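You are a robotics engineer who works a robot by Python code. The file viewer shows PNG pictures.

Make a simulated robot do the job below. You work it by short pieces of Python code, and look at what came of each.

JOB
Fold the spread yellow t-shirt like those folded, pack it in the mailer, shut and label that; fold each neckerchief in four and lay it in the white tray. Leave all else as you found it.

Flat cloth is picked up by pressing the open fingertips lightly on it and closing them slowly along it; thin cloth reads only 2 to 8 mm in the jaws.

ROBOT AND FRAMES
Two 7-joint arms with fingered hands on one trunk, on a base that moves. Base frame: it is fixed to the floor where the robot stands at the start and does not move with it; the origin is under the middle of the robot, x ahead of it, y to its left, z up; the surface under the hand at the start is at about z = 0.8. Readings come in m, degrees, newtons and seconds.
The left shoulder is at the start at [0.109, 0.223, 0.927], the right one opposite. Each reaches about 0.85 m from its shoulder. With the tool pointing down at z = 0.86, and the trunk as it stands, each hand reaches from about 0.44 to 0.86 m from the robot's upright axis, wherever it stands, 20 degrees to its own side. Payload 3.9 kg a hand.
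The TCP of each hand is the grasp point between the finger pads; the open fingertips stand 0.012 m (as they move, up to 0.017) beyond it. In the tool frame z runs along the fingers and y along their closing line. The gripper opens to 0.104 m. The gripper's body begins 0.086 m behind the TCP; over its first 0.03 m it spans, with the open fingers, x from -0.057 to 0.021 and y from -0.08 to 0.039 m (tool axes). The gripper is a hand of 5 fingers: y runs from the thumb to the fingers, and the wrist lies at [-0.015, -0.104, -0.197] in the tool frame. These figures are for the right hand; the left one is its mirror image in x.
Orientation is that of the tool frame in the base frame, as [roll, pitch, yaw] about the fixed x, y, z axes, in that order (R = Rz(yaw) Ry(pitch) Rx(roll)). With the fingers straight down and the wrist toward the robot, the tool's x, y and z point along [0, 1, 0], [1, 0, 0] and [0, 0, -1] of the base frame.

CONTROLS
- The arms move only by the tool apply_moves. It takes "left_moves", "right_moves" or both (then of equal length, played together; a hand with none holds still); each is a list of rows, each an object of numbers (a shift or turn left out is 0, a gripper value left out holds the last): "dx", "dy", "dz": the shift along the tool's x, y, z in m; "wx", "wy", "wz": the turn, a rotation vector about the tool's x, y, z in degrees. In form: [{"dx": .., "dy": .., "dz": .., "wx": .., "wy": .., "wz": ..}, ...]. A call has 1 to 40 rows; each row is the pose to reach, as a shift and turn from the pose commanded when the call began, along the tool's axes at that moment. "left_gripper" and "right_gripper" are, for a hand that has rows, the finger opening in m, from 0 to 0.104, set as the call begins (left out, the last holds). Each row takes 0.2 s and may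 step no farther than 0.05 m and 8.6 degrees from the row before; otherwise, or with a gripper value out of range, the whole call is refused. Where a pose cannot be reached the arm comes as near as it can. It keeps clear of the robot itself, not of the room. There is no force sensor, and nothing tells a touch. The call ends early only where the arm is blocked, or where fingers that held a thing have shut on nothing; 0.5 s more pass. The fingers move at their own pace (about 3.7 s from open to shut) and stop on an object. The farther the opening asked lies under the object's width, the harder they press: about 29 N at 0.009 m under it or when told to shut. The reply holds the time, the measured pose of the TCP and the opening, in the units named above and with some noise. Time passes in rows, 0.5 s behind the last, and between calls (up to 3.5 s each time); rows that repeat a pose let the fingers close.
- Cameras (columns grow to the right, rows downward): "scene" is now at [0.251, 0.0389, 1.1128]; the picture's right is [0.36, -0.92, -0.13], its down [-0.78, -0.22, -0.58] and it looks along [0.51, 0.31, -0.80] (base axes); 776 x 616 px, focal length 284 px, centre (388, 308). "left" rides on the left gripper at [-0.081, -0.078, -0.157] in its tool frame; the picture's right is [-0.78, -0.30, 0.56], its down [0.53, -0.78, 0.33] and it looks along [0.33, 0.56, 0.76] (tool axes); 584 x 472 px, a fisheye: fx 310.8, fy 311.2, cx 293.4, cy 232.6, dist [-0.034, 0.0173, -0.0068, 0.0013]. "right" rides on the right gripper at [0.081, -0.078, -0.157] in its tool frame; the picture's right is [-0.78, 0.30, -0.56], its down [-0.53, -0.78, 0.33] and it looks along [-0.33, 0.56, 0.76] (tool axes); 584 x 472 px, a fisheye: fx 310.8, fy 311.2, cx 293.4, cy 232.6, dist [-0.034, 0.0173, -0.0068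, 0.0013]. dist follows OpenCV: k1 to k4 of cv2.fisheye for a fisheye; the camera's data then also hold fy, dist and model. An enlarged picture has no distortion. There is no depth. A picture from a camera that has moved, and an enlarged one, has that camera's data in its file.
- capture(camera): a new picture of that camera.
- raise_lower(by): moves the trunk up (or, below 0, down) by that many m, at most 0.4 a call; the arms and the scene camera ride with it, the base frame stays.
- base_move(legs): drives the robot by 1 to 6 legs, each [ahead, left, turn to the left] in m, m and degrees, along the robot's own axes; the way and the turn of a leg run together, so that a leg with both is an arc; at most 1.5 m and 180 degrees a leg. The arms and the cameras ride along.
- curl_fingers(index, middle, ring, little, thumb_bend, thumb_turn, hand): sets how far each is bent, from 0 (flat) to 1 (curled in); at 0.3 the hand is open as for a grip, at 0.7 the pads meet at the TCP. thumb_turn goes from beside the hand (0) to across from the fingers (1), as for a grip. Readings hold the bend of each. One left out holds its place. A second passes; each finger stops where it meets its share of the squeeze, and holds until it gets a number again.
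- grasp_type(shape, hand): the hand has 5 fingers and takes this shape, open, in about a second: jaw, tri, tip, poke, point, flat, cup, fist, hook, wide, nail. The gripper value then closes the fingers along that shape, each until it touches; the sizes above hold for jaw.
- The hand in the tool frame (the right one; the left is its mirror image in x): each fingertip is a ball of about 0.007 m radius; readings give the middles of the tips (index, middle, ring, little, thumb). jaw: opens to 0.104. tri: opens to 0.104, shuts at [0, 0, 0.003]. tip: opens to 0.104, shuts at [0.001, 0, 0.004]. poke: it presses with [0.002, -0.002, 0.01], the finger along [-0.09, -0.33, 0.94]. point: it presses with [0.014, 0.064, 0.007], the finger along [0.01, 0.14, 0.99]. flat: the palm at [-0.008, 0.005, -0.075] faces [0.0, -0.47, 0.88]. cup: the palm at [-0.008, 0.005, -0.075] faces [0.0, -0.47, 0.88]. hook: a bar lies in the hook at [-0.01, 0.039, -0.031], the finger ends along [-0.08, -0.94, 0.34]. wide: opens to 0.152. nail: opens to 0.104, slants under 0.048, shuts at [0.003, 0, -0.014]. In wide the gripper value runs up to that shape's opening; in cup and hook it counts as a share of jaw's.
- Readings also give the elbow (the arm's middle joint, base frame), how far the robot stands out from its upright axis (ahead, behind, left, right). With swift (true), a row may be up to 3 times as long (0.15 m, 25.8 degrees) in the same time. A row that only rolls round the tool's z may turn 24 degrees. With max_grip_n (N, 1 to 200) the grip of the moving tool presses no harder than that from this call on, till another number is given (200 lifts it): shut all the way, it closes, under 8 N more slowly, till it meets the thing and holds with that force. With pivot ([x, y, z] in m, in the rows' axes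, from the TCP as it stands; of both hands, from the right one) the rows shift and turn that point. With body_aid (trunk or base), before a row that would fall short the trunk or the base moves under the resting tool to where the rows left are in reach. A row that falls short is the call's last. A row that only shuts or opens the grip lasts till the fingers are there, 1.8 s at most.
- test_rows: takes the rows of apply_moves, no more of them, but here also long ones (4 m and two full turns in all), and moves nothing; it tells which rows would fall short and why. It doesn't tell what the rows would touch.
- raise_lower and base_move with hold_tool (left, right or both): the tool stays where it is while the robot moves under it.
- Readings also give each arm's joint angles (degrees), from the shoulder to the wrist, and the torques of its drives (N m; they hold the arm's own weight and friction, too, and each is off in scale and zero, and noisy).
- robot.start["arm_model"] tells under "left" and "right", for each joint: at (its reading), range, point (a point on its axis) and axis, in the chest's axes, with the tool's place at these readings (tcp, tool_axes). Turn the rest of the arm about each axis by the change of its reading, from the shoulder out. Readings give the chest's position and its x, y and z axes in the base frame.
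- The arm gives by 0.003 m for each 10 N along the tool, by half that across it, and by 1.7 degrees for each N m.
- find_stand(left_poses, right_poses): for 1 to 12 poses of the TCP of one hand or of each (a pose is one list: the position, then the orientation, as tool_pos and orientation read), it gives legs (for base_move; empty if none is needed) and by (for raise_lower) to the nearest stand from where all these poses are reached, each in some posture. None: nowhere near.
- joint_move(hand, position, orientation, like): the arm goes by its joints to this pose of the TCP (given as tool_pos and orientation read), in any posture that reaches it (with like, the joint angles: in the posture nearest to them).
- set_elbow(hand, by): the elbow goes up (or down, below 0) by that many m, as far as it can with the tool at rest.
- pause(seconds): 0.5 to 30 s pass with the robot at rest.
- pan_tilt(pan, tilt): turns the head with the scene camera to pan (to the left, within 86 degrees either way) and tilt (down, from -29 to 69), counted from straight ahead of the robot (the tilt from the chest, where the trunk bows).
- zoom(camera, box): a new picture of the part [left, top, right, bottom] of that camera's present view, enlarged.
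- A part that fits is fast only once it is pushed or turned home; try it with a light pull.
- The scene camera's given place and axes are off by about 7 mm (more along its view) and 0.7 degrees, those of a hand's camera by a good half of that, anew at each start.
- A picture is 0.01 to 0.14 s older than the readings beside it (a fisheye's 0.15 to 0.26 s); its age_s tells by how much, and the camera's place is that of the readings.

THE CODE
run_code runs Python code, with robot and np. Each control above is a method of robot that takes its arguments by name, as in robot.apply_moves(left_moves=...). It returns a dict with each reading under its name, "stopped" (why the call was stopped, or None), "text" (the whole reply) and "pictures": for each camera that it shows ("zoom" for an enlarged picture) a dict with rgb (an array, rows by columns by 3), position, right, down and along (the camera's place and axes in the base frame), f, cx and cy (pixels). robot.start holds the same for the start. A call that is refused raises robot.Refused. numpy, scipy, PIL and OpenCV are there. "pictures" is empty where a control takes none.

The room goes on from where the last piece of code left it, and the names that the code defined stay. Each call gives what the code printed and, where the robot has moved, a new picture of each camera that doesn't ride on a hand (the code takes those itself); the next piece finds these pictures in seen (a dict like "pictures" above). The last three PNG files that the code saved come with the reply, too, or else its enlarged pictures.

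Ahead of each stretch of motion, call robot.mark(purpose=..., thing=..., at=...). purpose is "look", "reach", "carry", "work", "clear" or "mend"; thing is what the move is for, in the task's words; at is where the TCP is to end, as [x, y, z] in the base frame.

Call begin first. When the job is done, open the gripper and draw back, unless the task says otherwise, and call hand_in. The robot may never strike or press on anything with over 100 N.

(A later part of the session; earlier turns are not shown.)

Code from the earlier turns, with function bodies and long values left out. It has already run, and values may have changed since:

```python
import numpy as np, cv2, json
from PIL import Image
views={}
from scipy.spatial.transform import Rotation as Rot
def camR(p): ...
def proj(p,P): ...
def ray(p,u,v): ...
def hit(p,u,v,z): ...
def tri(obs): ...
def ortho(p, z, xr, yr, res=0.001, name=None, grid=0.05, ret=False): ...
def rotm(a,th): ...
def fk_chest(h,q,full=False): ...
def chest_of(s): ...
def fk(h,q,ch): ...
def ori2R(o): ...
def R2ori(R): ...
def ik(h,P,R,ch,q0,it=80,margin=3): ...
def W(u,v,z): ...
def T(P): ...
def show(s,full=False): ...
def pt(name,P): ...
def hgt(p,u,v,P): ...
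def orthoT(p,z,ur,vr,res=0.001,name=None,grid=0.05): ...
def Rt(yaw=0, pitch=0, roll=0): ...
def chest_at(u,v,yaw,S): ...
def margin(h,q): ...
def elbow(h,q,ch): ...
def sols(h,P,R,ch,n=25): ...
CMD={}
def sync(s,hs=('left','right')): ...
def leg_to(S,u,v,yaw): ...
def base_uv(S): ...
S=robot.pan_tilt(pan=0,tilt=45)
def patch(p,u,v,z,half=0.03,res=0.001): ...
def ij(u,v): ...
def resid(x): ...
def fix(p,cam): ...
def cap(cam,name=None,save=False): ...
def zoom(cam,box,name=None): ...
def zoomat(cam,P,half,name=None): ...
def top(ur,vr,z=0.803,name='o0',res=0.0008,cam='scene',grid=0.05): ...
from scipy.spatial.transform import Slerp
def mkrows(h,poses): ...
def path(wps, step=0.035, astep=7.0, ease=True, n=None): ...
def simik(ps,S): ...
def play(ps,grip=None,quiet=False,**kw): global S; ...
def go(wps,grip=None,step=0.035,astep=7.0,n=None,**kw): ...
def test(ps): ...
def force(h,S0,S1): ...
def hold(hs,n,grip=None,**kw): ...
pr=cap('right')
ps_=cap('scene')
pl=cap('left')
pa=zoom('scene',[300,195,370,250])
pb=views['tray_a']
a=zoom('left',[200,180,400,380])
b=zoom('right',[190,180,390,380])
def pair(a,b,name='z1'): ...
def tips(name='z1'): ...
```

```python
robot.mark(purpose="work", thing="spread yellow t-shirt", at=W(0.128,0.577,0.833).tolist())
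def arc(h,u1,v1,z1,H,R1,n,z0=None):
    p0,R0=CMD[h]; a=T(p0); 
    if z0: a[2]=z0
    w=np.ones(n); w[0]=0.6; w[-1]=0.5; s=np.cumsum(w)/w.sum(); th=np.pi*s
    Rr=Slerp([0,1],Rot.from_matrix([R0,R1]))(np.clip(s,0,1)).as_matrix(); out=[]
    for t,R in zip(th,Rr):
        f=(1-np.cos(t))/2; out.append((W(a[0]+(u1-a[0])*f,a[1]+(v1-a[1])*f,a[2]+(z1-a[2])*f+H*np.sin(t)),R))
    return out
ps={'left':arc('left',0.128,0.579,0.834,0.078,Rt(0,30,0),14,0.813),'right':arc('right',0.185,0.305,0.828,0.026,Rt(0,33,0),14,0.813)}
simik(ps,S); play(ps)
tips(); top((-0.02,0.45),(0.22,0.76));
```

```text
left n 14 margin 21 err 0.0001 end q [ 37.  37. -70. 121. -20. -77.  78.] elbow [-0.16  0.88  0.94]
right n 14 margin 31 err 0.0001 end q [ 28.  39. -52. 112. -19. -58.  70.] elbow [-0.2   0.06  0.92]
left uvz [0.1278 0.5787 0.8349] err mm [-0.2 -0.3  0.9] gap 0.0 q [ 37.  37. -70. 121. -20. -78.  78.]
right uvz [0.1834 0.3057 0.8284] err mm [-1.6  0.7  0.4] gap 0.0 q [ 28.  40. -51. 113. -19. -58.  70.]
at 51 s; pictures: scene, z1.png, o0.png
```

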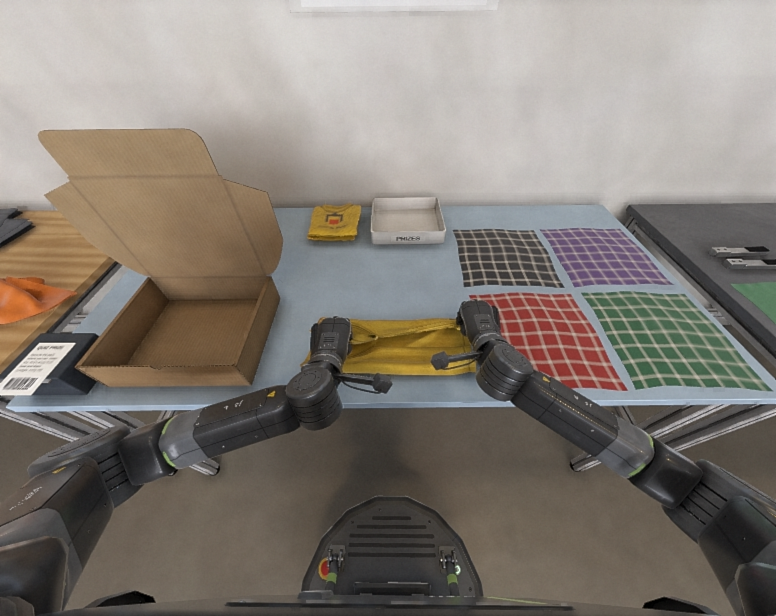

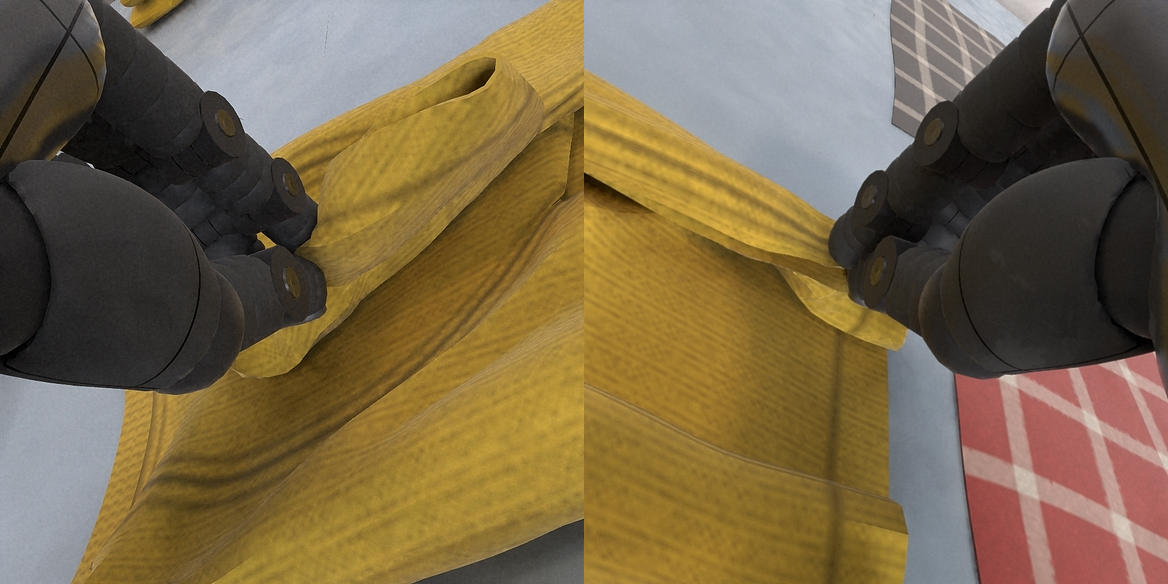

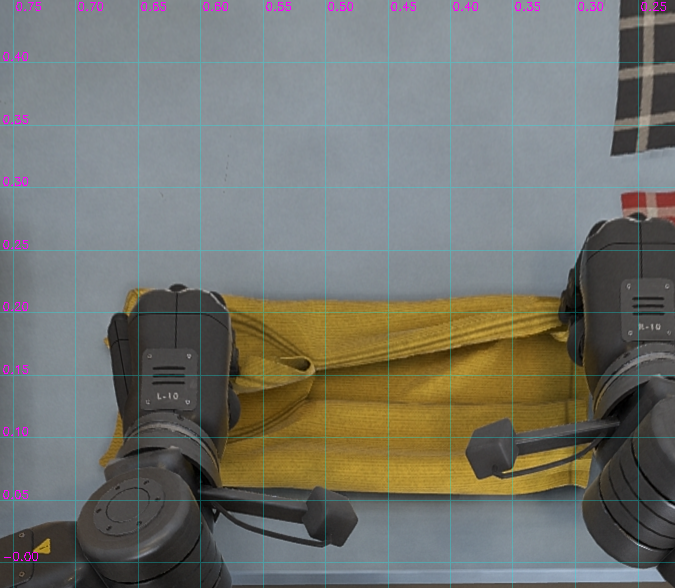

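```python
robot.mark(purpose="clear", thing="spread yellow t-shirt", at=W(0.07,0.56,0.92).tolist())
go({'left':[(W(0.120,0.579,0.838),Rt(0,14,0)),(W(0.085,0.579,0.845),Rt(0,2,0)),(W(0.06,0.579,0.865),Rt(-4,0,0))],
    'right':[(W(0.180,0.305,0.830),Rt(0,16,0)),(W(0.150,0.305,0.833),Rt(0,2,0)),(W(0.13,0.30,0.86),Rt(4,0,0))]},grip={'left':0.036,'right':0.036},step=0.012,astep=5)
a=cap('left'); b=cap('right'); pair(a,b); top((-0.02,0.35),(0.22,0.76));
```

```text
left uvz [0.0605 0.5788 0.8651] err mm [ 0.5 -0.2  0.1] gap 0.0353 q [ 46.  36. -60. 129.  24. -97.  65.]
right uvz [0.1282 0.3015 0.8603] err mm [-1.8  1.5  0.3] gap 0.0369 q [ 45.  42. -50. 118.  32. -84.  51.]
at 54 s; pictures: scene, z1.png, o0.png
```

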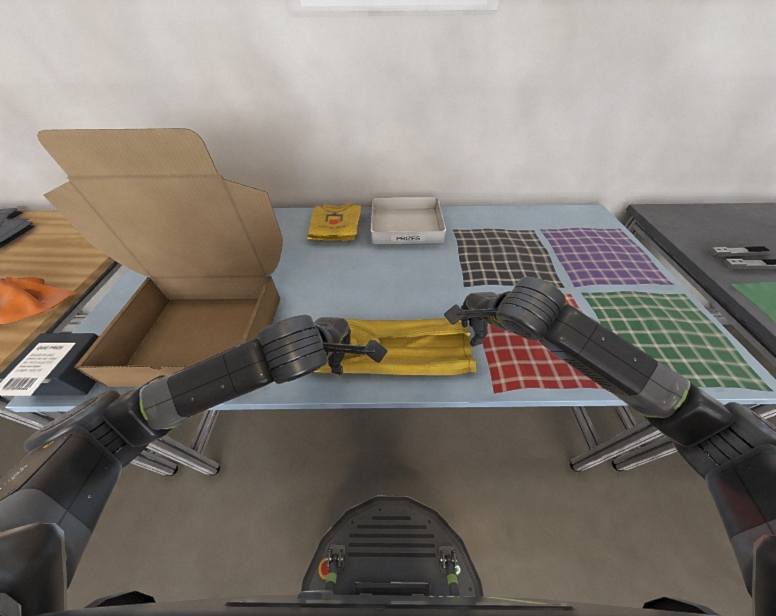

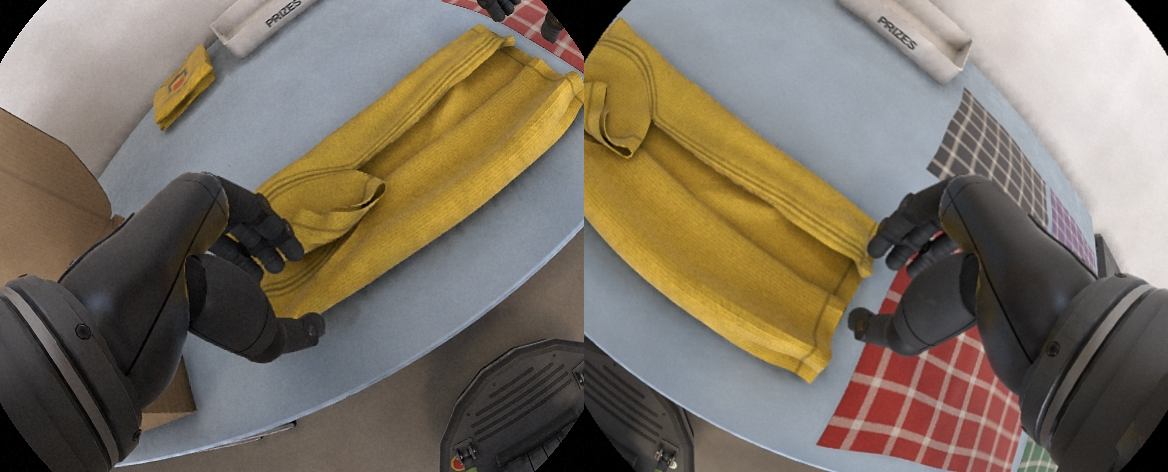

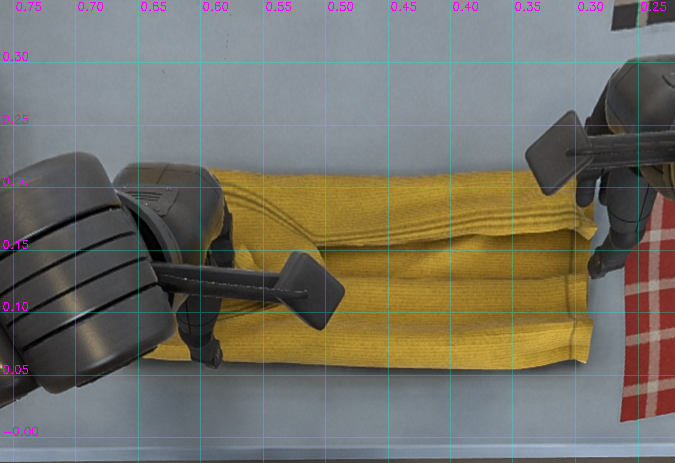

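```python
zoom('left',[230,120,430,320],'z1'); zoom('right',[130,190,330,390],'z2'); zoom('right',[0,10,170,200],'z3');
pr=cap('right'); ps_=cap('scene'); pl=cap('left')
```

```text
at 54 s; pictures: z1.png, z2.png, z3.png
```

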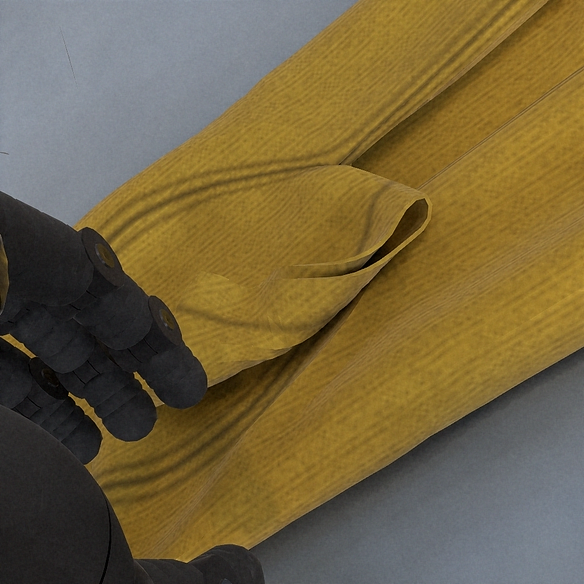

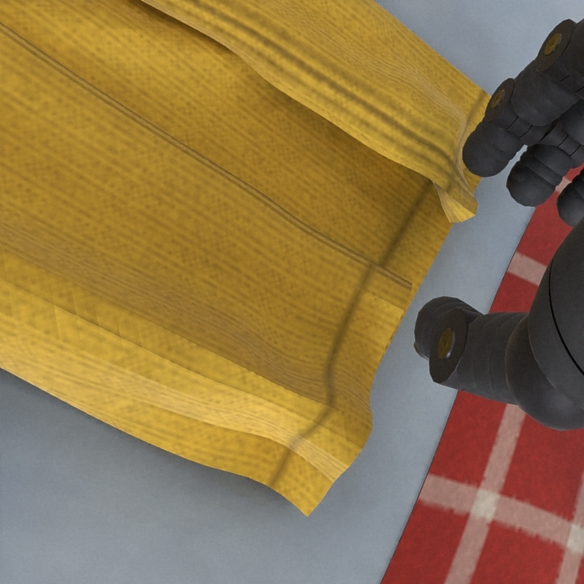

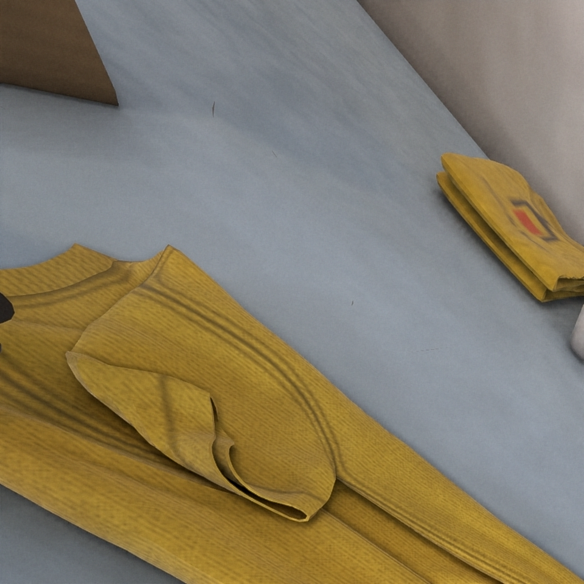

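```python
def spheres(h,q,ch,gap=0.03):
    p,R,pts,axs=fk_chest(h,q,True); m=1 if h=='right' else -1; g=gap/2+0.007
    L=[([0.006,g,0.003],0.008),([-0.011,g,0.003],0.008),([-0.028,g,0],0.008),([-0.043,g,-0.015],0.008),([0,-g,0.003],0.008),([0,-g-0.012,-0.03],0.012),([0,-0.05,-0.065],0.018),
       ([0.005,0.02+g/2,-0.035],0.011),([-0.045,0.02+g/2,-0.04],0.011),([-0.02,0.02+g/2,-0.035],0.011),([0.005,0.025,-0.08],0.018),([-0.04,0.025,-0.08],0.018),([-0.017,-0.01,-0.11],0.036),([-0.01,-0.05,-0.1],0.028),([-0.015,-0.05,-0.145],0.04),([0.081,-0.078,-0.157],0.028),([0.045,-0.09,-0.18],0.015)]
    out=[(p+R@(np.array(c)*[m,1,1]),r) for c,r in L]
    out+=[(pts[5],0.055),(pts[6],0.04)]+[(pts[5]+(pts[3]-pts[5])*t,0.045) for t in np.linspace(0.15,1,7)]+[(pts[3]+(pts[1]-pts[3])*t,0.05) for t in np.linspace(0.15,0.7,4)]
    return np.array([ch[0]+ch[1]@c for c,r in out]),np.array([r for c,r in out])
def simall(ps,S,ch=None,q0=None,verbose=True):
    ch=ch or chest_of(S); q={h:np.array((q0 or {}).get(h,S[h+'_joint angles'])) for h in ['left','right']}; n=len(next(iter(ps.values())))
    worst={h:999 for h in ps}; we={h:0 for h in ps}; dmin=(9,); 
    for i in range(n):
        for h in ps:
            q[h],e=ik(h,*ps[h][i],ch,q[h]); worst[h]=min(worst[h],margin(h,q[h])); we[h]=max(we[h],e)
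        a,ra=spheres('left',q['left'],ch); b,rb=spheres('right',q['right'],ch)
        D=np.linalg.norm(a[:,None]-b[None],axis=2)-ra[:,None]-rb[None]
        if D.min()<dmin[0]: dmin=(round(D.min(),3),i,np.unravel_index(D.argmin(),D.shape))
    if verbose: print('n',n,'margin',{h:round(worst[h]) for h in ps},'err',{h:round(we[h],4) for h in ps},'dist',dmin,{h:np.round(q[h]).tolist() for h in ps})
    return q
for (ul,ur_) in [(0.075,0.185),(0.185,0.075)]:
  for yl,yr in [(-90,90),(-70,70),(-80,65),(-65,80)]:
    print(ul,ur_,yl,yr)
    ps=path({'left':[(W(ul,0.33,0.87),Rt(yl)),(W(ul,0.305,0.812),Rt(yl)),(W(ul,0.48,0.98),Rt(yl,10)),(W(ul,0.64,0.84),Rt(yl,22))],
         'right':[(W(ur_,0.30,0.87),Rt(yr)),(W(ur_,0.305,0.812),Rt(yr)),(W(ur_,0.48,0.98),Rt(yr,-8)),(W(ur_,0.64,0.84),Rt(yr,-18))]})
    simall(ps,S)
```

```text
0.075 0.185 -90 90
n 29 margin {'left': 16, 'right': 3} err {'left': np.float64(0.0002), 'right': np.float64(0.0122)} dist (np.float64(0.029), 28, (np.int64(11), np.int64(12))) {'left': [37.0, 50.0, -41.0, 94.0, 113.0, -67.0, -73.0], 'right': [82.0, -20.0, -90.0, 28.0, 95.0, -67.0, -45.0]}
0.075 0.185 -70 70
n 26 margin {'left': 16, 'right': 3} err {'left': np.float64(0.0002), 'right': np.float64(0.0033)} dist (np.float64(0.011), 12, (np.int64(12), np.int64(15))) {'left': [30.0, 59.0, -42.0, 107.0, 104.0, -43.0, -54.0], 'right': [82.0, -20.0, -90.0, 29.0, 89.0, -65.0, -22.0]}
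0.075 0.185 -80 65
n 27 margin {'left': 16, 'right': 3} err {'left': np.float64(0.0001), 'right': np.float64(0.0015)} dist (np.float64(0.004), 14, (np.int64(12), np.int64(15))) {'left': [32.0, 55.0, -40.0, 101.0, 110.0, -55.0, -65.0], 'right': [82.0, -20.0, -90.0, 30.0, 87.0, -65.0, -16.0]}
0.075 0.185 -65 80
n 27 margin {'left': 16, 'right': 3} err {'left': np.float64(0.0002), 'right': np.float64(0.0075)} dist (np.float64(0.026), 14, (np.int64(12), np.int64(15))) {'left': [29.0, 61.0, -44.0, 111.0, 100.0, -37.0, -47.0], 'right': [82.0, -20.0, -90.0, 29.0, 92.0, -66.0, -34.0]}
0.185 0.075 -90 90
n 29 margin {'left': 10, 'right': 14} err {'left': np.float64(0.0001), 'right': np.float64(0.0)} dist (np.float64(0.028), 11, (np.int64(10), np.int64(11))) {'left': [52.0, 34.0, -40.0, 63.0, 108.0, -80.0, -81.0], 'right': [71.0, -9.0, -77.0, 66.0, 69.0, -78.0, -19.0]}
0.185 0.075 -70 70
n 26 margin {'left': 17, 'right': 15} err {'left': np.float64(0.0001), 'right': np.float64(0.0)} dist (np.float64(0.01), 13, (np.int64(15), np.int64(12))) {'left': [42.0, 41.0, -39.0, 82.0, 102.0, -58.0, -61.0], 'right': [69.0, -8.0, -76.0, 71.0, 61.0, -78.0, 3.0]}
0.185 0.075 -80 65
n 27 margin {'left': 15, 'right': 15} err {'left': np.float64(0.0001), 'right': np.float64(0.0003)} dist (np.float64(0.018), 26, (np.int64(10), np.int64(11))) {'left': [46.0, 38.0, -39.0, 73.0, 106.0, -69.0, -71.0], 'right': [68.0, -8.0, -76.0, 71.0, 58.0, -79.0, 9.0]}
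0.185 0.075 -65 80
n 27 margin {'left': 18, 'right': 14} err {'left': np.float64(0.0001), 'right': np.float64(0.0002)} dist (np.float64(0.002), 15, (np.int64(15), np.int64(12))) {'left': [40.0, 43.0, -39.0, 86.0, 98.0, -53.0, -55.0], 'right': [70.0, -9.0, -77.0, 68.0, 65.0, -78.0, -8.0]}
at 54 s; pictures: none, as the robot has not moved
```

```python
robot.mark(purpose="reach", thing="spread yellow t-shirt", at=W(0.176,0.308,0.812).tolist())
ps=path({'left':[(W(0.12,0.50,0.90),Rt(-45,0)),(W(0.176,0.335,0.875),Rt(-84,-3)),(W(0.176,0.308,0.842),Rt(-86,-4))],
         'right':[(W(0.09,0.29,0.875),Rt(60,4)),(W(0.076,0.303,0.865),Rt(86,8)),(W(0.076,0.308,0.845),Rt(86,8))]})
simall(ps,S); test(ps)
```

```text
n 16 margin {'left': 13, 'right': 25} err {'left': np.float64(0.0001), 'right': np.float64(0.0002)} dist (np.float64(0.022), 13, (np.int64(10), np.int64(11))) {'left': [71.0, -10.0, -66.0, 46.0, 75.0, -66.0, -40.0], 'right': [46.0, 51.0, -50.0, 101.0, 98.0, -66.0, -54.0]}
every row is in reach
left fingertips at the last pose, as now bent (base frame): [[0.457, 0.305, 0.837], [0.474, 0.309, 0.837], [0.49, 0.311, 0.841], [0.506, 0.313, 0.852], [0.452, 0.356, 0.841]]
right fingertips at the last pose, as now bent (base frame): [[0.349, 0.341, 0.845], [0.366, 0.343, 0.845], [0.382, 0.344, 0.849], [0.398, 0.346, 0.862], [0.359, 0.291, 0.839]]
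at 54 s; pictures: scene
```

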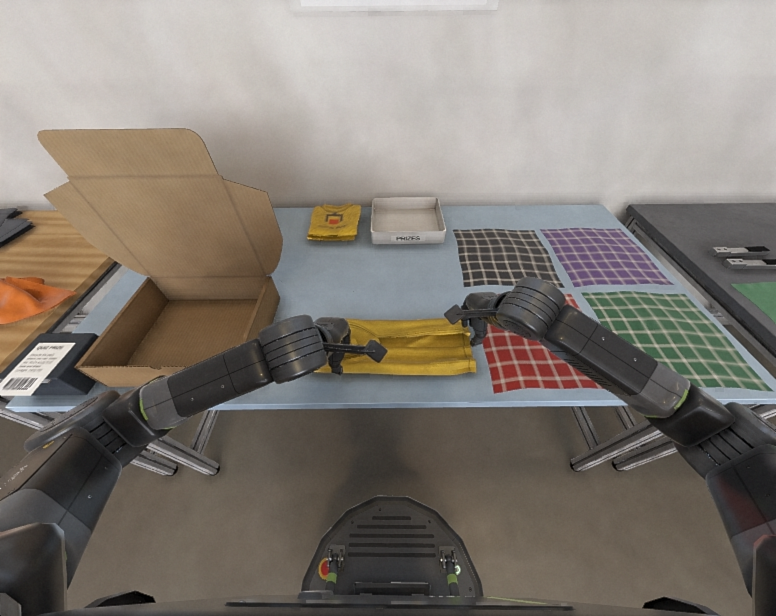

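```python
play(ps,{'left':0.04,'right':0.04})
def mark_px(p,Ps,col=(255,0,255)):
    im=np.ascontiguousarray(p['rgb']).copy()
    for P in Ps:
        c=proj(p,P); cv2.drawMarker(im,(int(round(c[0])),int(round(c[1]))),col,cv2.MARKER_CROSS,12,1)
    q=dict(p); q['rgb']=im; return q
def tipsW(h,S_=None):
    s=S_ or S; return np.array(s[h+'_tool_pos'])+np.array(s[h+'_fingertips'])@ori2R(s[h+'_orientation']).T
def drop_marks(h,z,box=None):
    p=zoom(h,box or ([180,170,440,430] if h=='left' else [150,170,410,430])); Ps=tipsW(h).copy(); Ps[:,2]=z
    return mark_px(p,Ps[[0,1,2,4]])
pair(drop_marks('left',0.806),drop_marks('right',0.806)); top((-0.02,0.35),(0.22,0.76));
```

```text
left uvz [0.1762 0.3082 0.8423] err mm [0.2 0.2 0.3] gap 0.04 q [ 75.  -8. -76.  46.  85. -62. -38.]
right uvz [0.0741 0.3083 0.8455] err mm [-1.9  0.3  0.5] gap 0.04 q [ 45.  51. -48. 102.  98. -67. -54.]
at 59 s; pictures: scene, z1.png, o0.png
```

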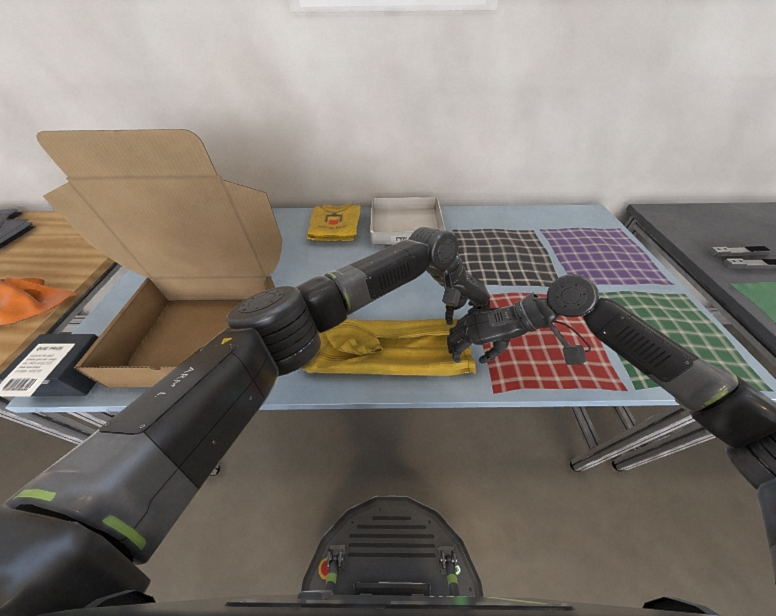

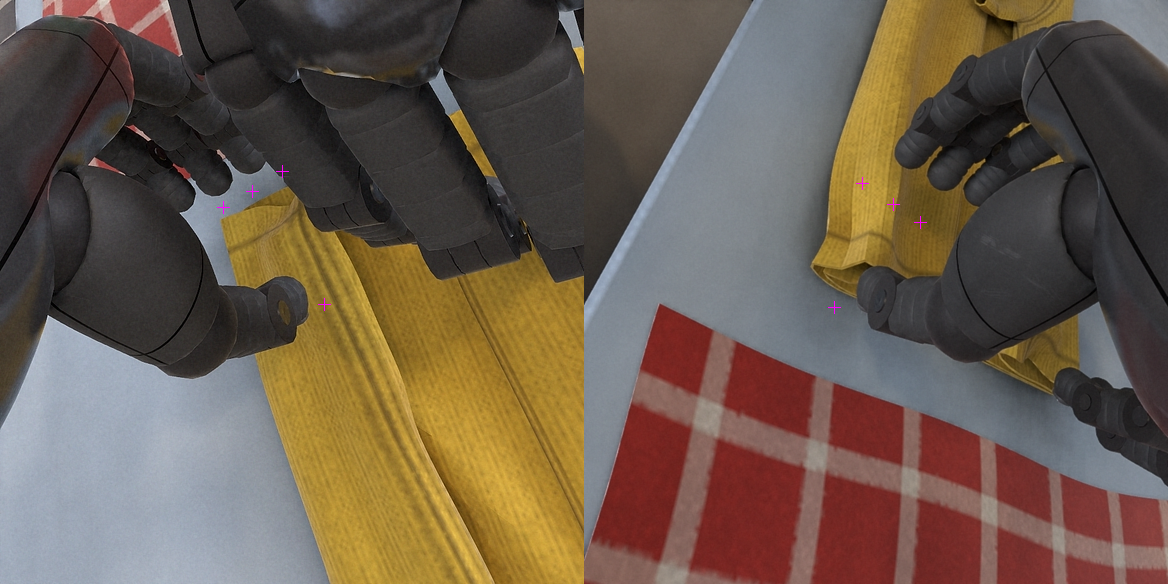

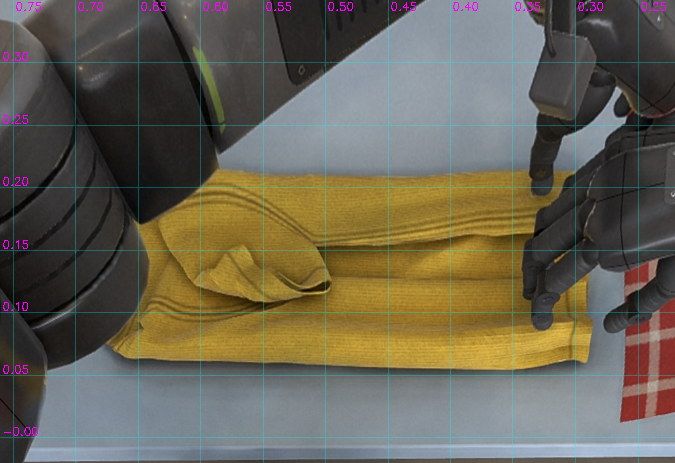

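```python
go({'left':[(W(0.179,0.310,0.8095),Rt(-86,-4))],'right':[(W(0.077,0.310,0.8105),Rt(86,8))]},step=0.012)
hold(['left','right'],2,{'left':0.0,'right':0.0})
tips(); top((-0.02,0.35),(0.22,0.76)); show(S,True)
```

```text
left uvz [0.1786 0.3084 0.8134] err mm [-0.4 -1.6  3.9] gap 0.0397 q [ 75.  -9. -84.  41.  93. -56. -42.]
right uvz [0.0754 0.3107 0.8156] err mm [-1.6  0.7  5.1] gap 0.0409 q [ 43.  49. -49.  99.  96. -65. -57.]
left uvz [0.1794 0.3091 0.8134] err mm [ 0.4 -0.9  3.9] gap 0.0 q [ 75. -10. -84.  41.  93. -57. -42.]
right uvz [0.0762 0.3116 0.8152] err mm [-0.8  1.6  4.7] gap 0.0 q [ 42.  49. -49.  99.  97. -65. -57.]
t 62.9 stopped None []
left uvz [0.1794 0.3091 0.8134] ori [-175.9, -0.2, 12.3] gap 0.0 q [75.4, -9.5, -83.8, 41.4, 93.1, -56.6, -42.2]
   bend [0.69, 0.71, 0.72, 0.72, 0.67, 1.0] tips [[-0.0076, 0.0034, 0.0037], [0.0105, 0.0038, 0.0052], [0.027, 0.0004, 0.0001], [0.0428, 0.0023, -0.0114], [-0.0006, -0.0132, 0.0025]] tq [14.25, -1.72, 3.02, 1.62, 0.11, 0.29, 0.03]
right uvz [0.0762 0.3116 0.8152] ori [171.6, 0.1, -175.4] gap 0.0 q [42.4, 49.3, -49.0, 98.6, 96.6, -64.8, -57.4]
   bend [0.66, 0.7, 0.72, 0.72, 0.7, 1.0] tips [[0.0072, 0.0054, 0.0054], [-0.0091, 0.0037, 0.005], [-0.0279, 0.0005, 0.0002], [-0.0423, 0.0025, -0.0123], [-0.0008, -0.0072, 0.003]] tq [6.78, 3.67, 1.44, 2.12, -0.15, -0.38, 0.09]
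base [-0.085, 0.4208, 8.0] chest [-0.0976, 0.4182, 1.1579] [0.9891, 0.1373, -0.0527] travel [-0.274, 0.118] head [0.1, 45.0]
at 63 s; pictures: scene, z1.png, o0.png
```

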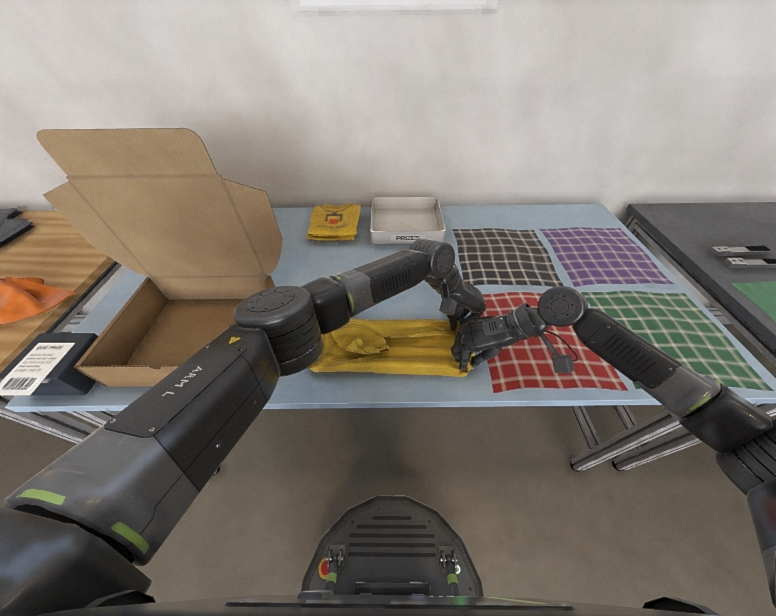

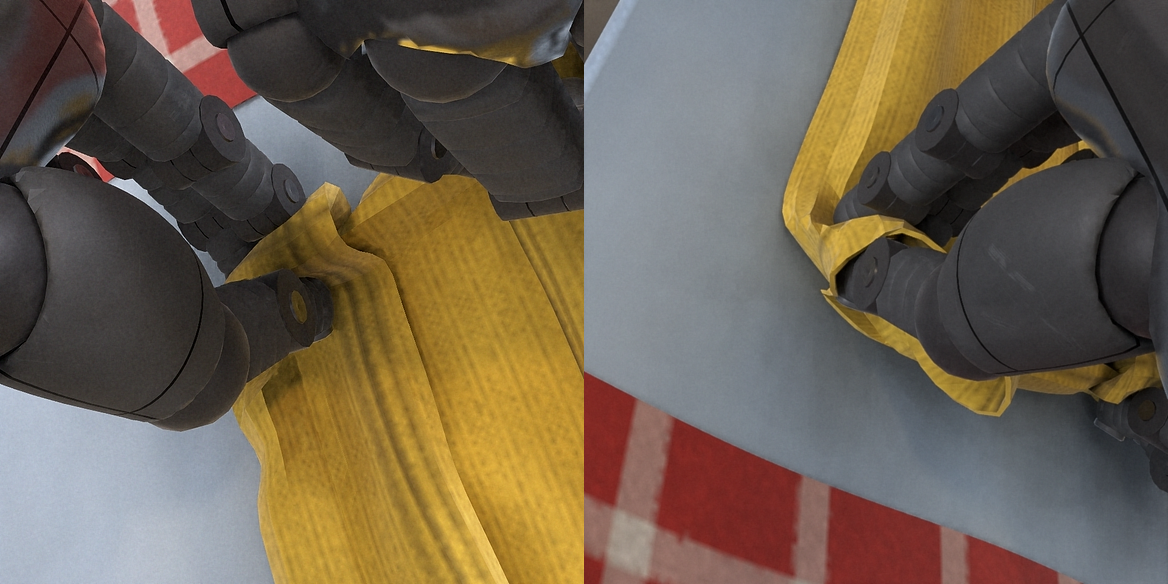

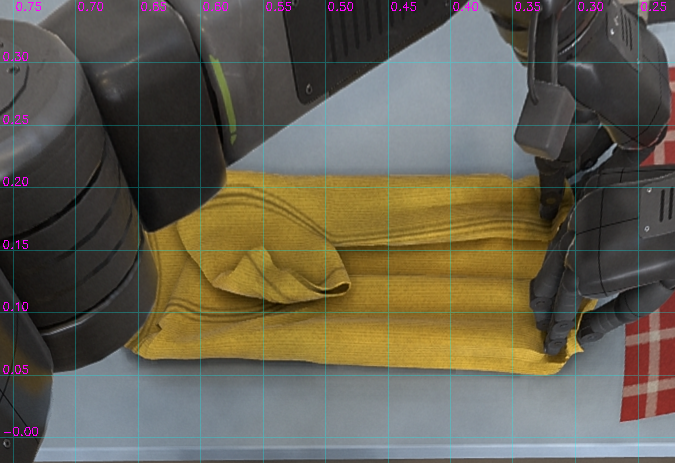

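```python
robot.mark(purpose="work", thing="spread yellow t-shirt", at=W(0.179,0.62,0.845).tolist())
full={'left':arc('left',0.179,0.618,0.848,0.118,Rt(-86,20),20,0.8134),'right':arc('right',0.077,0.620,0.848,0.118,Rt(86,-14),20,0.815)}
simall(full,S)
play({h:p[:11] for h,p in full.items()})
a=cap('left'); b=cap('right'); pair(a,b); zoom('scene',[280,230,520,400],'z2');
```

```text
n 20 margin {'left': 15, 'right': 20} err {'left': np.float64(0.0003), 'right': np.float64(0.0001)} dist (np.float64(0.024), 18, (np.int64(12), np.int64(11))) {'left': [59.0, 41.0, -62.0, 72.0, 120.0, -64.0, -76.0], 'right': [69.0, -3.0, -75.0, 74.0, 68.0, -76.0, -14.0]}
left uvz [0.1791 0.4912 0.95  ] err mm [0.1 0.7 0.1] gap 0.0 q [ 78.  29. -72.  80. 105. -62. -43.]
right uvz [0.0758 0.4928 0.9511] err mm [-1.2  1.2  0.5] gap 0.0 q [ 70.  22. -60. 101.  80. -82. -16.]
at 67 s; pictures: scene, z1.png, z2.png
```

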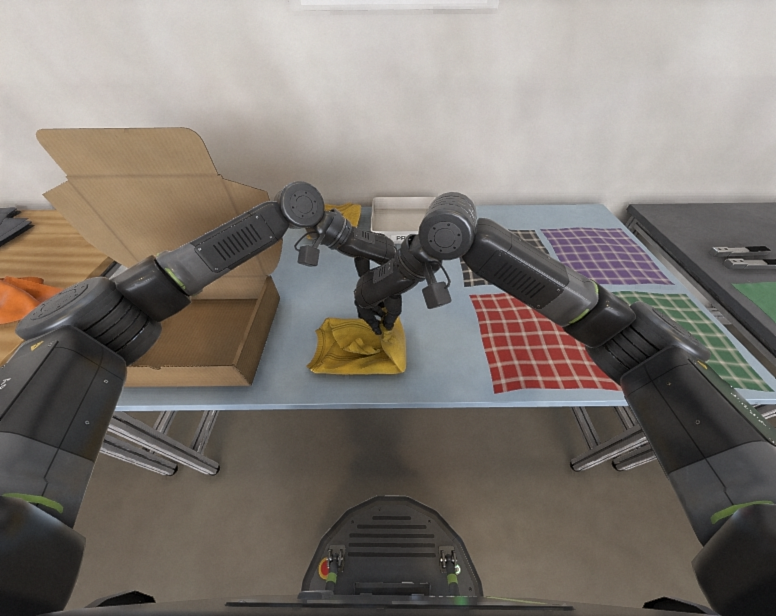

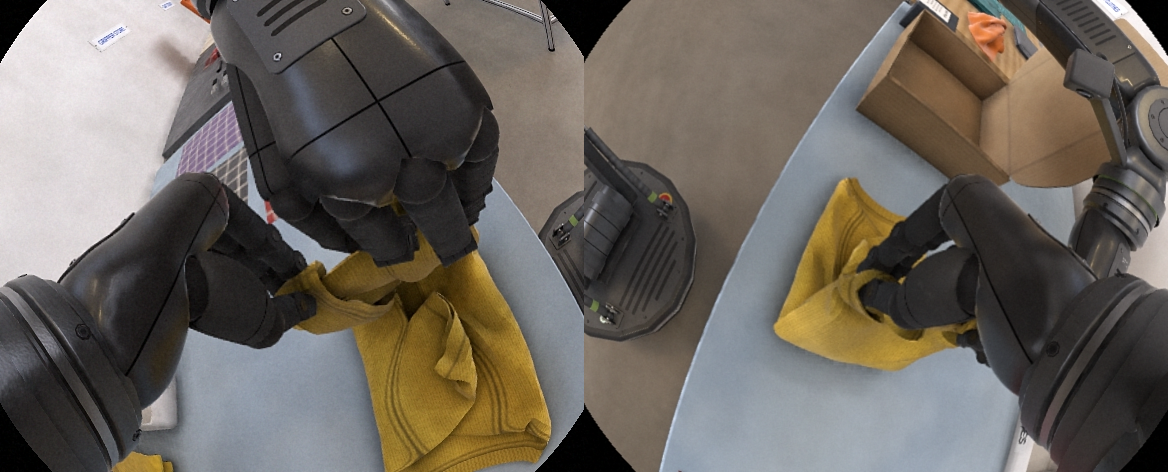

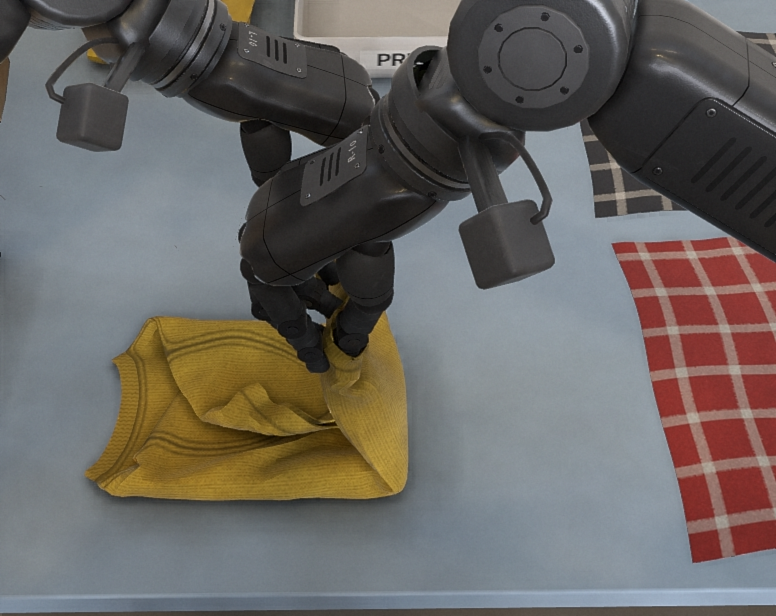

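```python
top((-0.02,0.35),(0.35,0.76),name='o1',res=0.0006);
play({h:p[11:] for h,p in full.items()})
a=cap('left'); b=cap('right'); pair(a,b); top((-0.02,0.35),(0.35,0.76),res=0.0006);
```

```text
left uvz [0.1792 0.6184 0.8485] err mm [0.2 0.4 0.5] gap 0.0 q [ 61.  42. -64.  73. 121. -62. -75.]
right uvz [0.0748 0.6215 0.8487] err mm [-2.2  1.5  0.7] gap 0.0 q [ 72.  -2. -78.  76.  71. -74. -12.]
at 75 s; pictures: scene, o1.png, z1.png, o0.png
```

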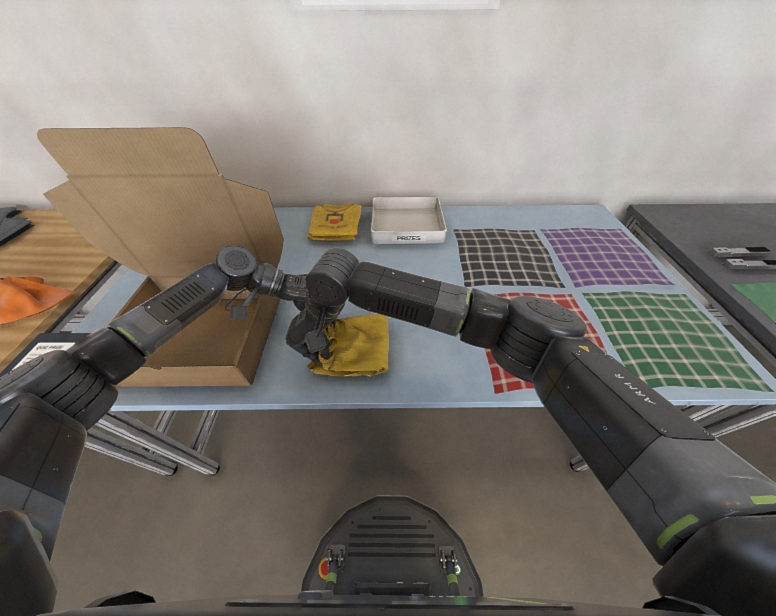

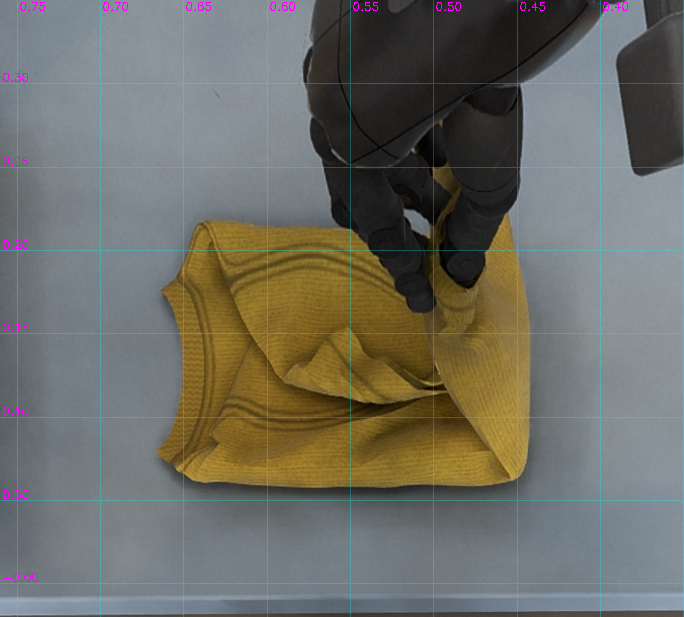

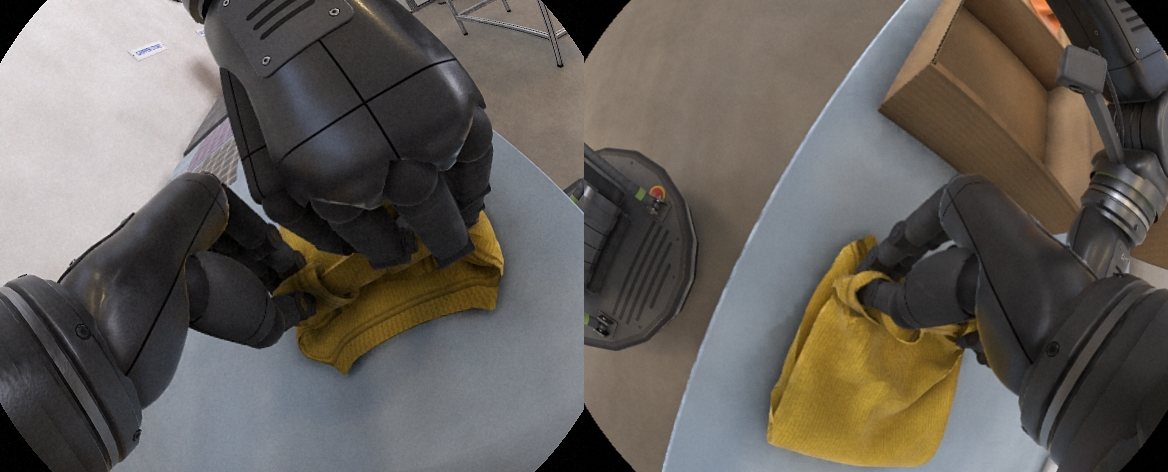

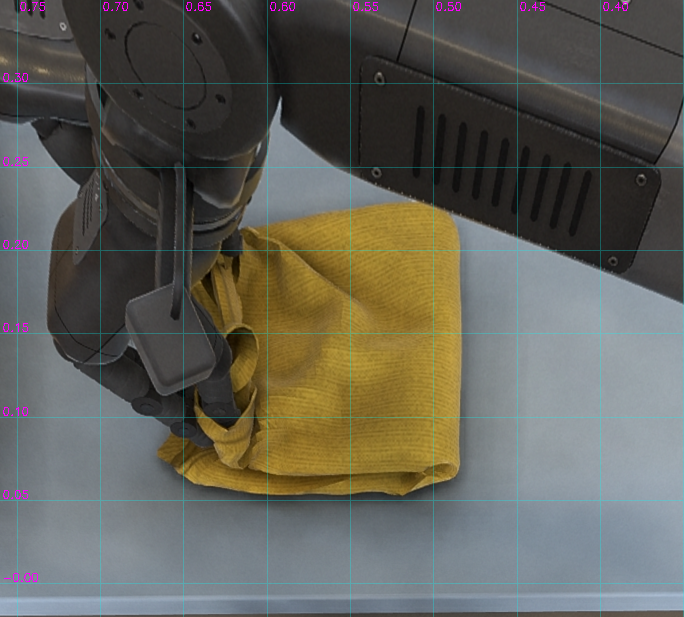

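```python
robot.mark(purpose="clear", thing="spread yellow t-shirt", at=W(0.16,0.68,0.93).tolist())
go({'left':[(W(0.179,0.622,0.846),Rt(-86,20))],'right':[(W(0.077,0.624,0.846),Rt(86,-14))]},grip={'left':0.025,'right':0.022},n=3)
go({'left':[(W(0.179,0.640,0.856),Rt(-86,18)),(W(0.175,0.675,0.895),Rt(-80,12))],'right':[(W(0.077,0.626,0.870),Rt(86,-10)),(W(0.077,0.60,0.915),Rt(82,0))]},step=0.015)
a=cap('left'); b=cap('right'); pair(a,b); top((-0.02,0.35),(0.35,0.76),res=0.0006);
```

```text
left uvz [0.1792 0.6216 0.8459] err mm [ 0.2 -0.4 -0.1] gap 0.0273 q [ 60.  42. -64.  72. 121. -62. -76.]
right uvz [0.0749 0.6248 0.8467] err mm [-2.1  0.8  0.7] gap 0.0245 q [ 75.  -2. -83.  76.  75. -70. -12.]
left uvz [0.1754 0.6753 0.895 ] err mm [0.4 0.3 0. ] gap 0.0264 q [ 66.  50. -64.  81. 115. -64. -62.]
right uvz [0.0751 0.6012 0.9156] err mm [-1.9  1.2  0.6] gap 0.0239 q [ 74.  11. -75.  92.  75. -65.  -6.]
at 78 s; pictures: scene, z1.png, o0.png
```

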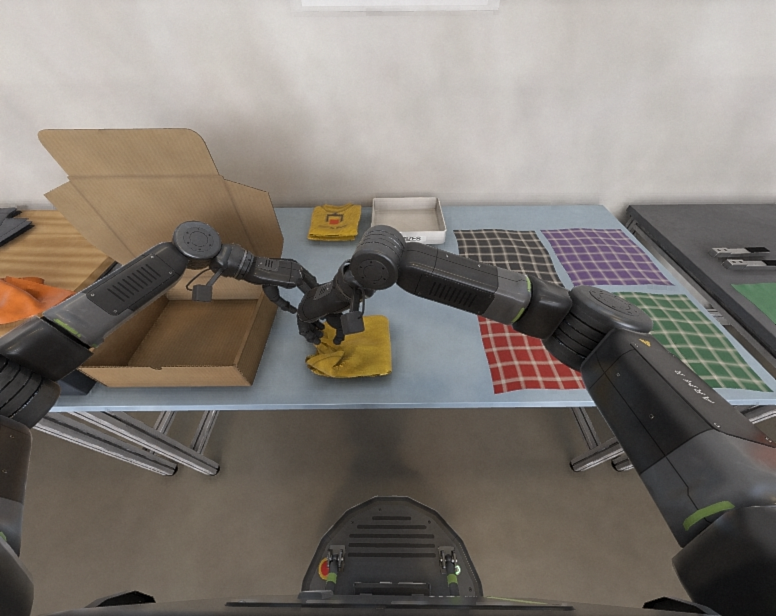

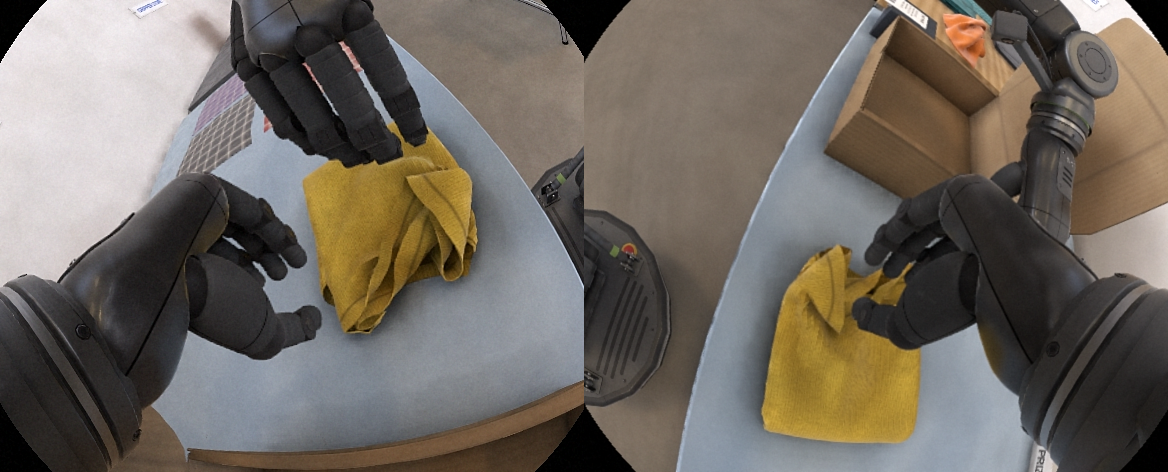

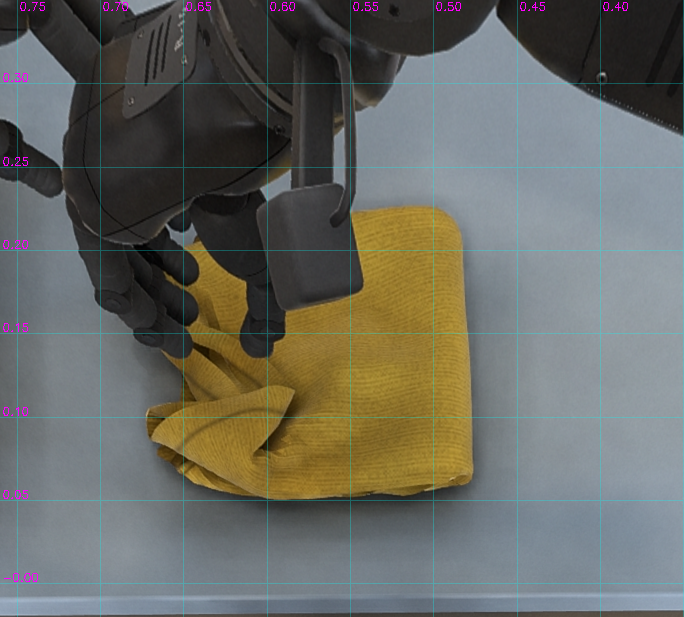

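```python
za=zoom('left',[280,110,510,350],'z1'); zb=zoom('right',[150,220,380,460],'z2'); zc=zoom('scene',[295,305,405,390],'z3')
```

```text
at 78 s; pictures: z1.png, z2.png, z3.png
```

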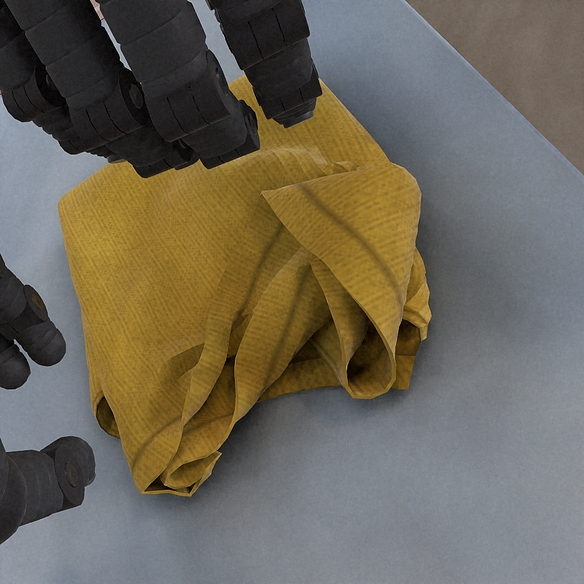

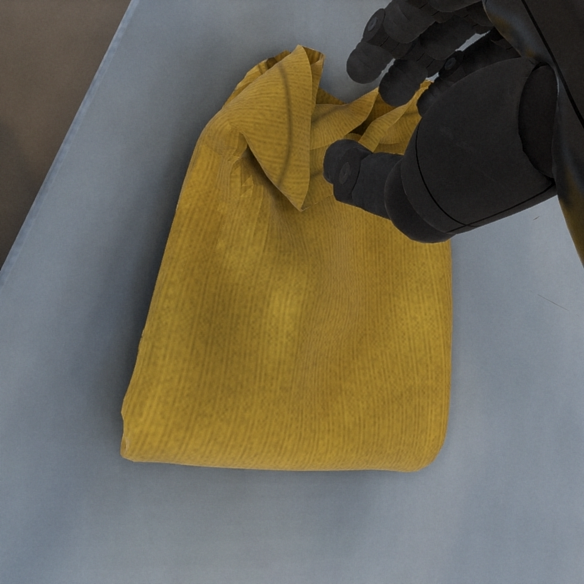

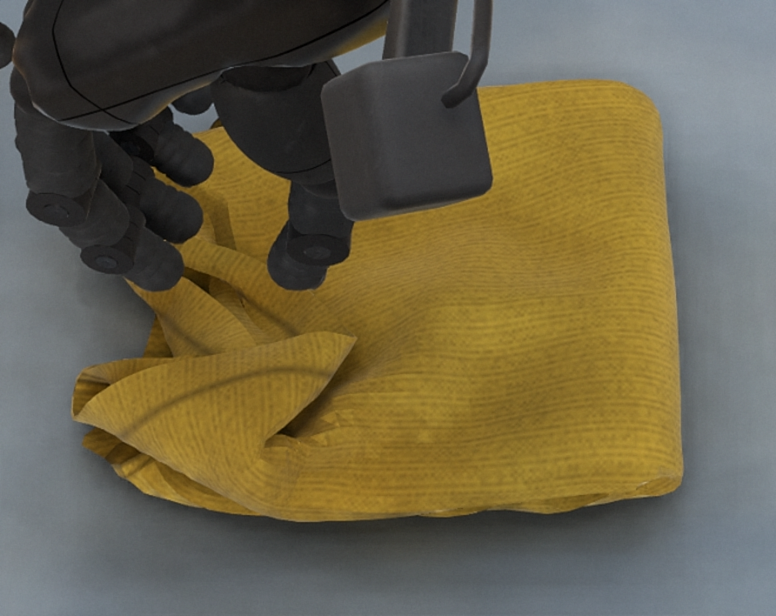

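```python
def tr(name,obs):
    X,res=tri(obs); print(name,np.round(T(X),4),res); return T(X)
tr('ear tip',[(za,262,193),(zb,302,211),(zc,356,338)])
tr('ear loop',[(za,368,399),(zb,300,46),(zc,74,400)])
tr('fold near corner',[(za,245,76),(zb,123,457),(zc,682,487)])
tr('fold far corner',[(za,59,205),(zb,425,470),(zc,650,95)])
tr('notch',[(zb,246,148),(zc,268,440)])
for z in (0.815,0.83): print(z,T(hit(za,142,493,z)),T(hit(za,192,497,z)),T(hit(za,100,420,z)),T(hit(za,410,388,z)))
```

```text
ear tip [0.0946 0.5768 0.8369] [0.0016 0.0017 0.0002]
ear loop [0.0877 0.6691 0.8084] [0.0023 0.0042 0.002 ]
fold near corner [0.066  0.4736 0.8119] [0.0146 0.0061 0.0086]
fold far corner [0.2084 0.4845 0.8157] [0.0018 0.003  0.0023]
notch [0.0664 0.6007 0.8229] [0.0021 0.0021]
0.815 [0.18248443 0.68154562 0.815     ] [0.1613785  0.68852668 0.815     ] [0.19843427 0.64263281 0.815     ] [0.07615231 0.67218696 0.815     ]
0.83 [0.17518072 0.68762409 0.83      ] [0.15554172 0.69411994 0.83      ] [0.19002199 0.65141586 0.83      ] [0.07623906 0.67891589 0.83      ]
at 78 s; pictures: none, as the robot has not moved
```

```python
robot.mark(purpose="reach", thing="folded yellow t-shirt", at=W(0.130,0.494,0.817).tolist())
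ps=path({'left':[(W(0.13,0.69,0.95),Rt(-62,12)),(W(0.09,0.70,1.0),Rt(-42,14)),(W(0.08,0.70,1.02),Rt(-35,15))],
         'right':[(W(0.115,0.52,0.895),Rt(88,8)),(W(0.131,0.494,0.855),Rt(90,12)),(W(0.131,0.494,0.8145),Rt(90,12))]},step=0.022)
simall(ps,S); play(ps,{'right':0.046,'left':0.03})
zoom('right',[130,160,410,440],'z1'); top((-0.02,0.35),(0.35,0.76),res=0.0006);
```

```text
n 10 margin {'left': 13, 'right': 36} err {'left': np.float64(0.0003), 'right': np.float64(0.0002)} dist (np.float64(0.037), 0, (np.int64(7), np.int64(8))) {'left': [74.0, 80.0, -64.0, 131.0, 76.0, -48.0, 21.0], 'right': [58.0, 24.0, -67.0, 80.0, 95.0, -56.0, -52.0]}
left uvz [0.0795 0.7    1.0205] err mm [-0.5 -0.   0.5] gap 0.0295 q [ 74.  80. -63. 131.  76. -48.  22.]
right uvz [0.1289 0.495  0.8187] err mm [-2.1  1.   4.2] gap 0.0453 q [ 59.  24. -67.  81.  94. -57. -51.]
at 80 s; pictures: scene, z1.png, o0.png
```

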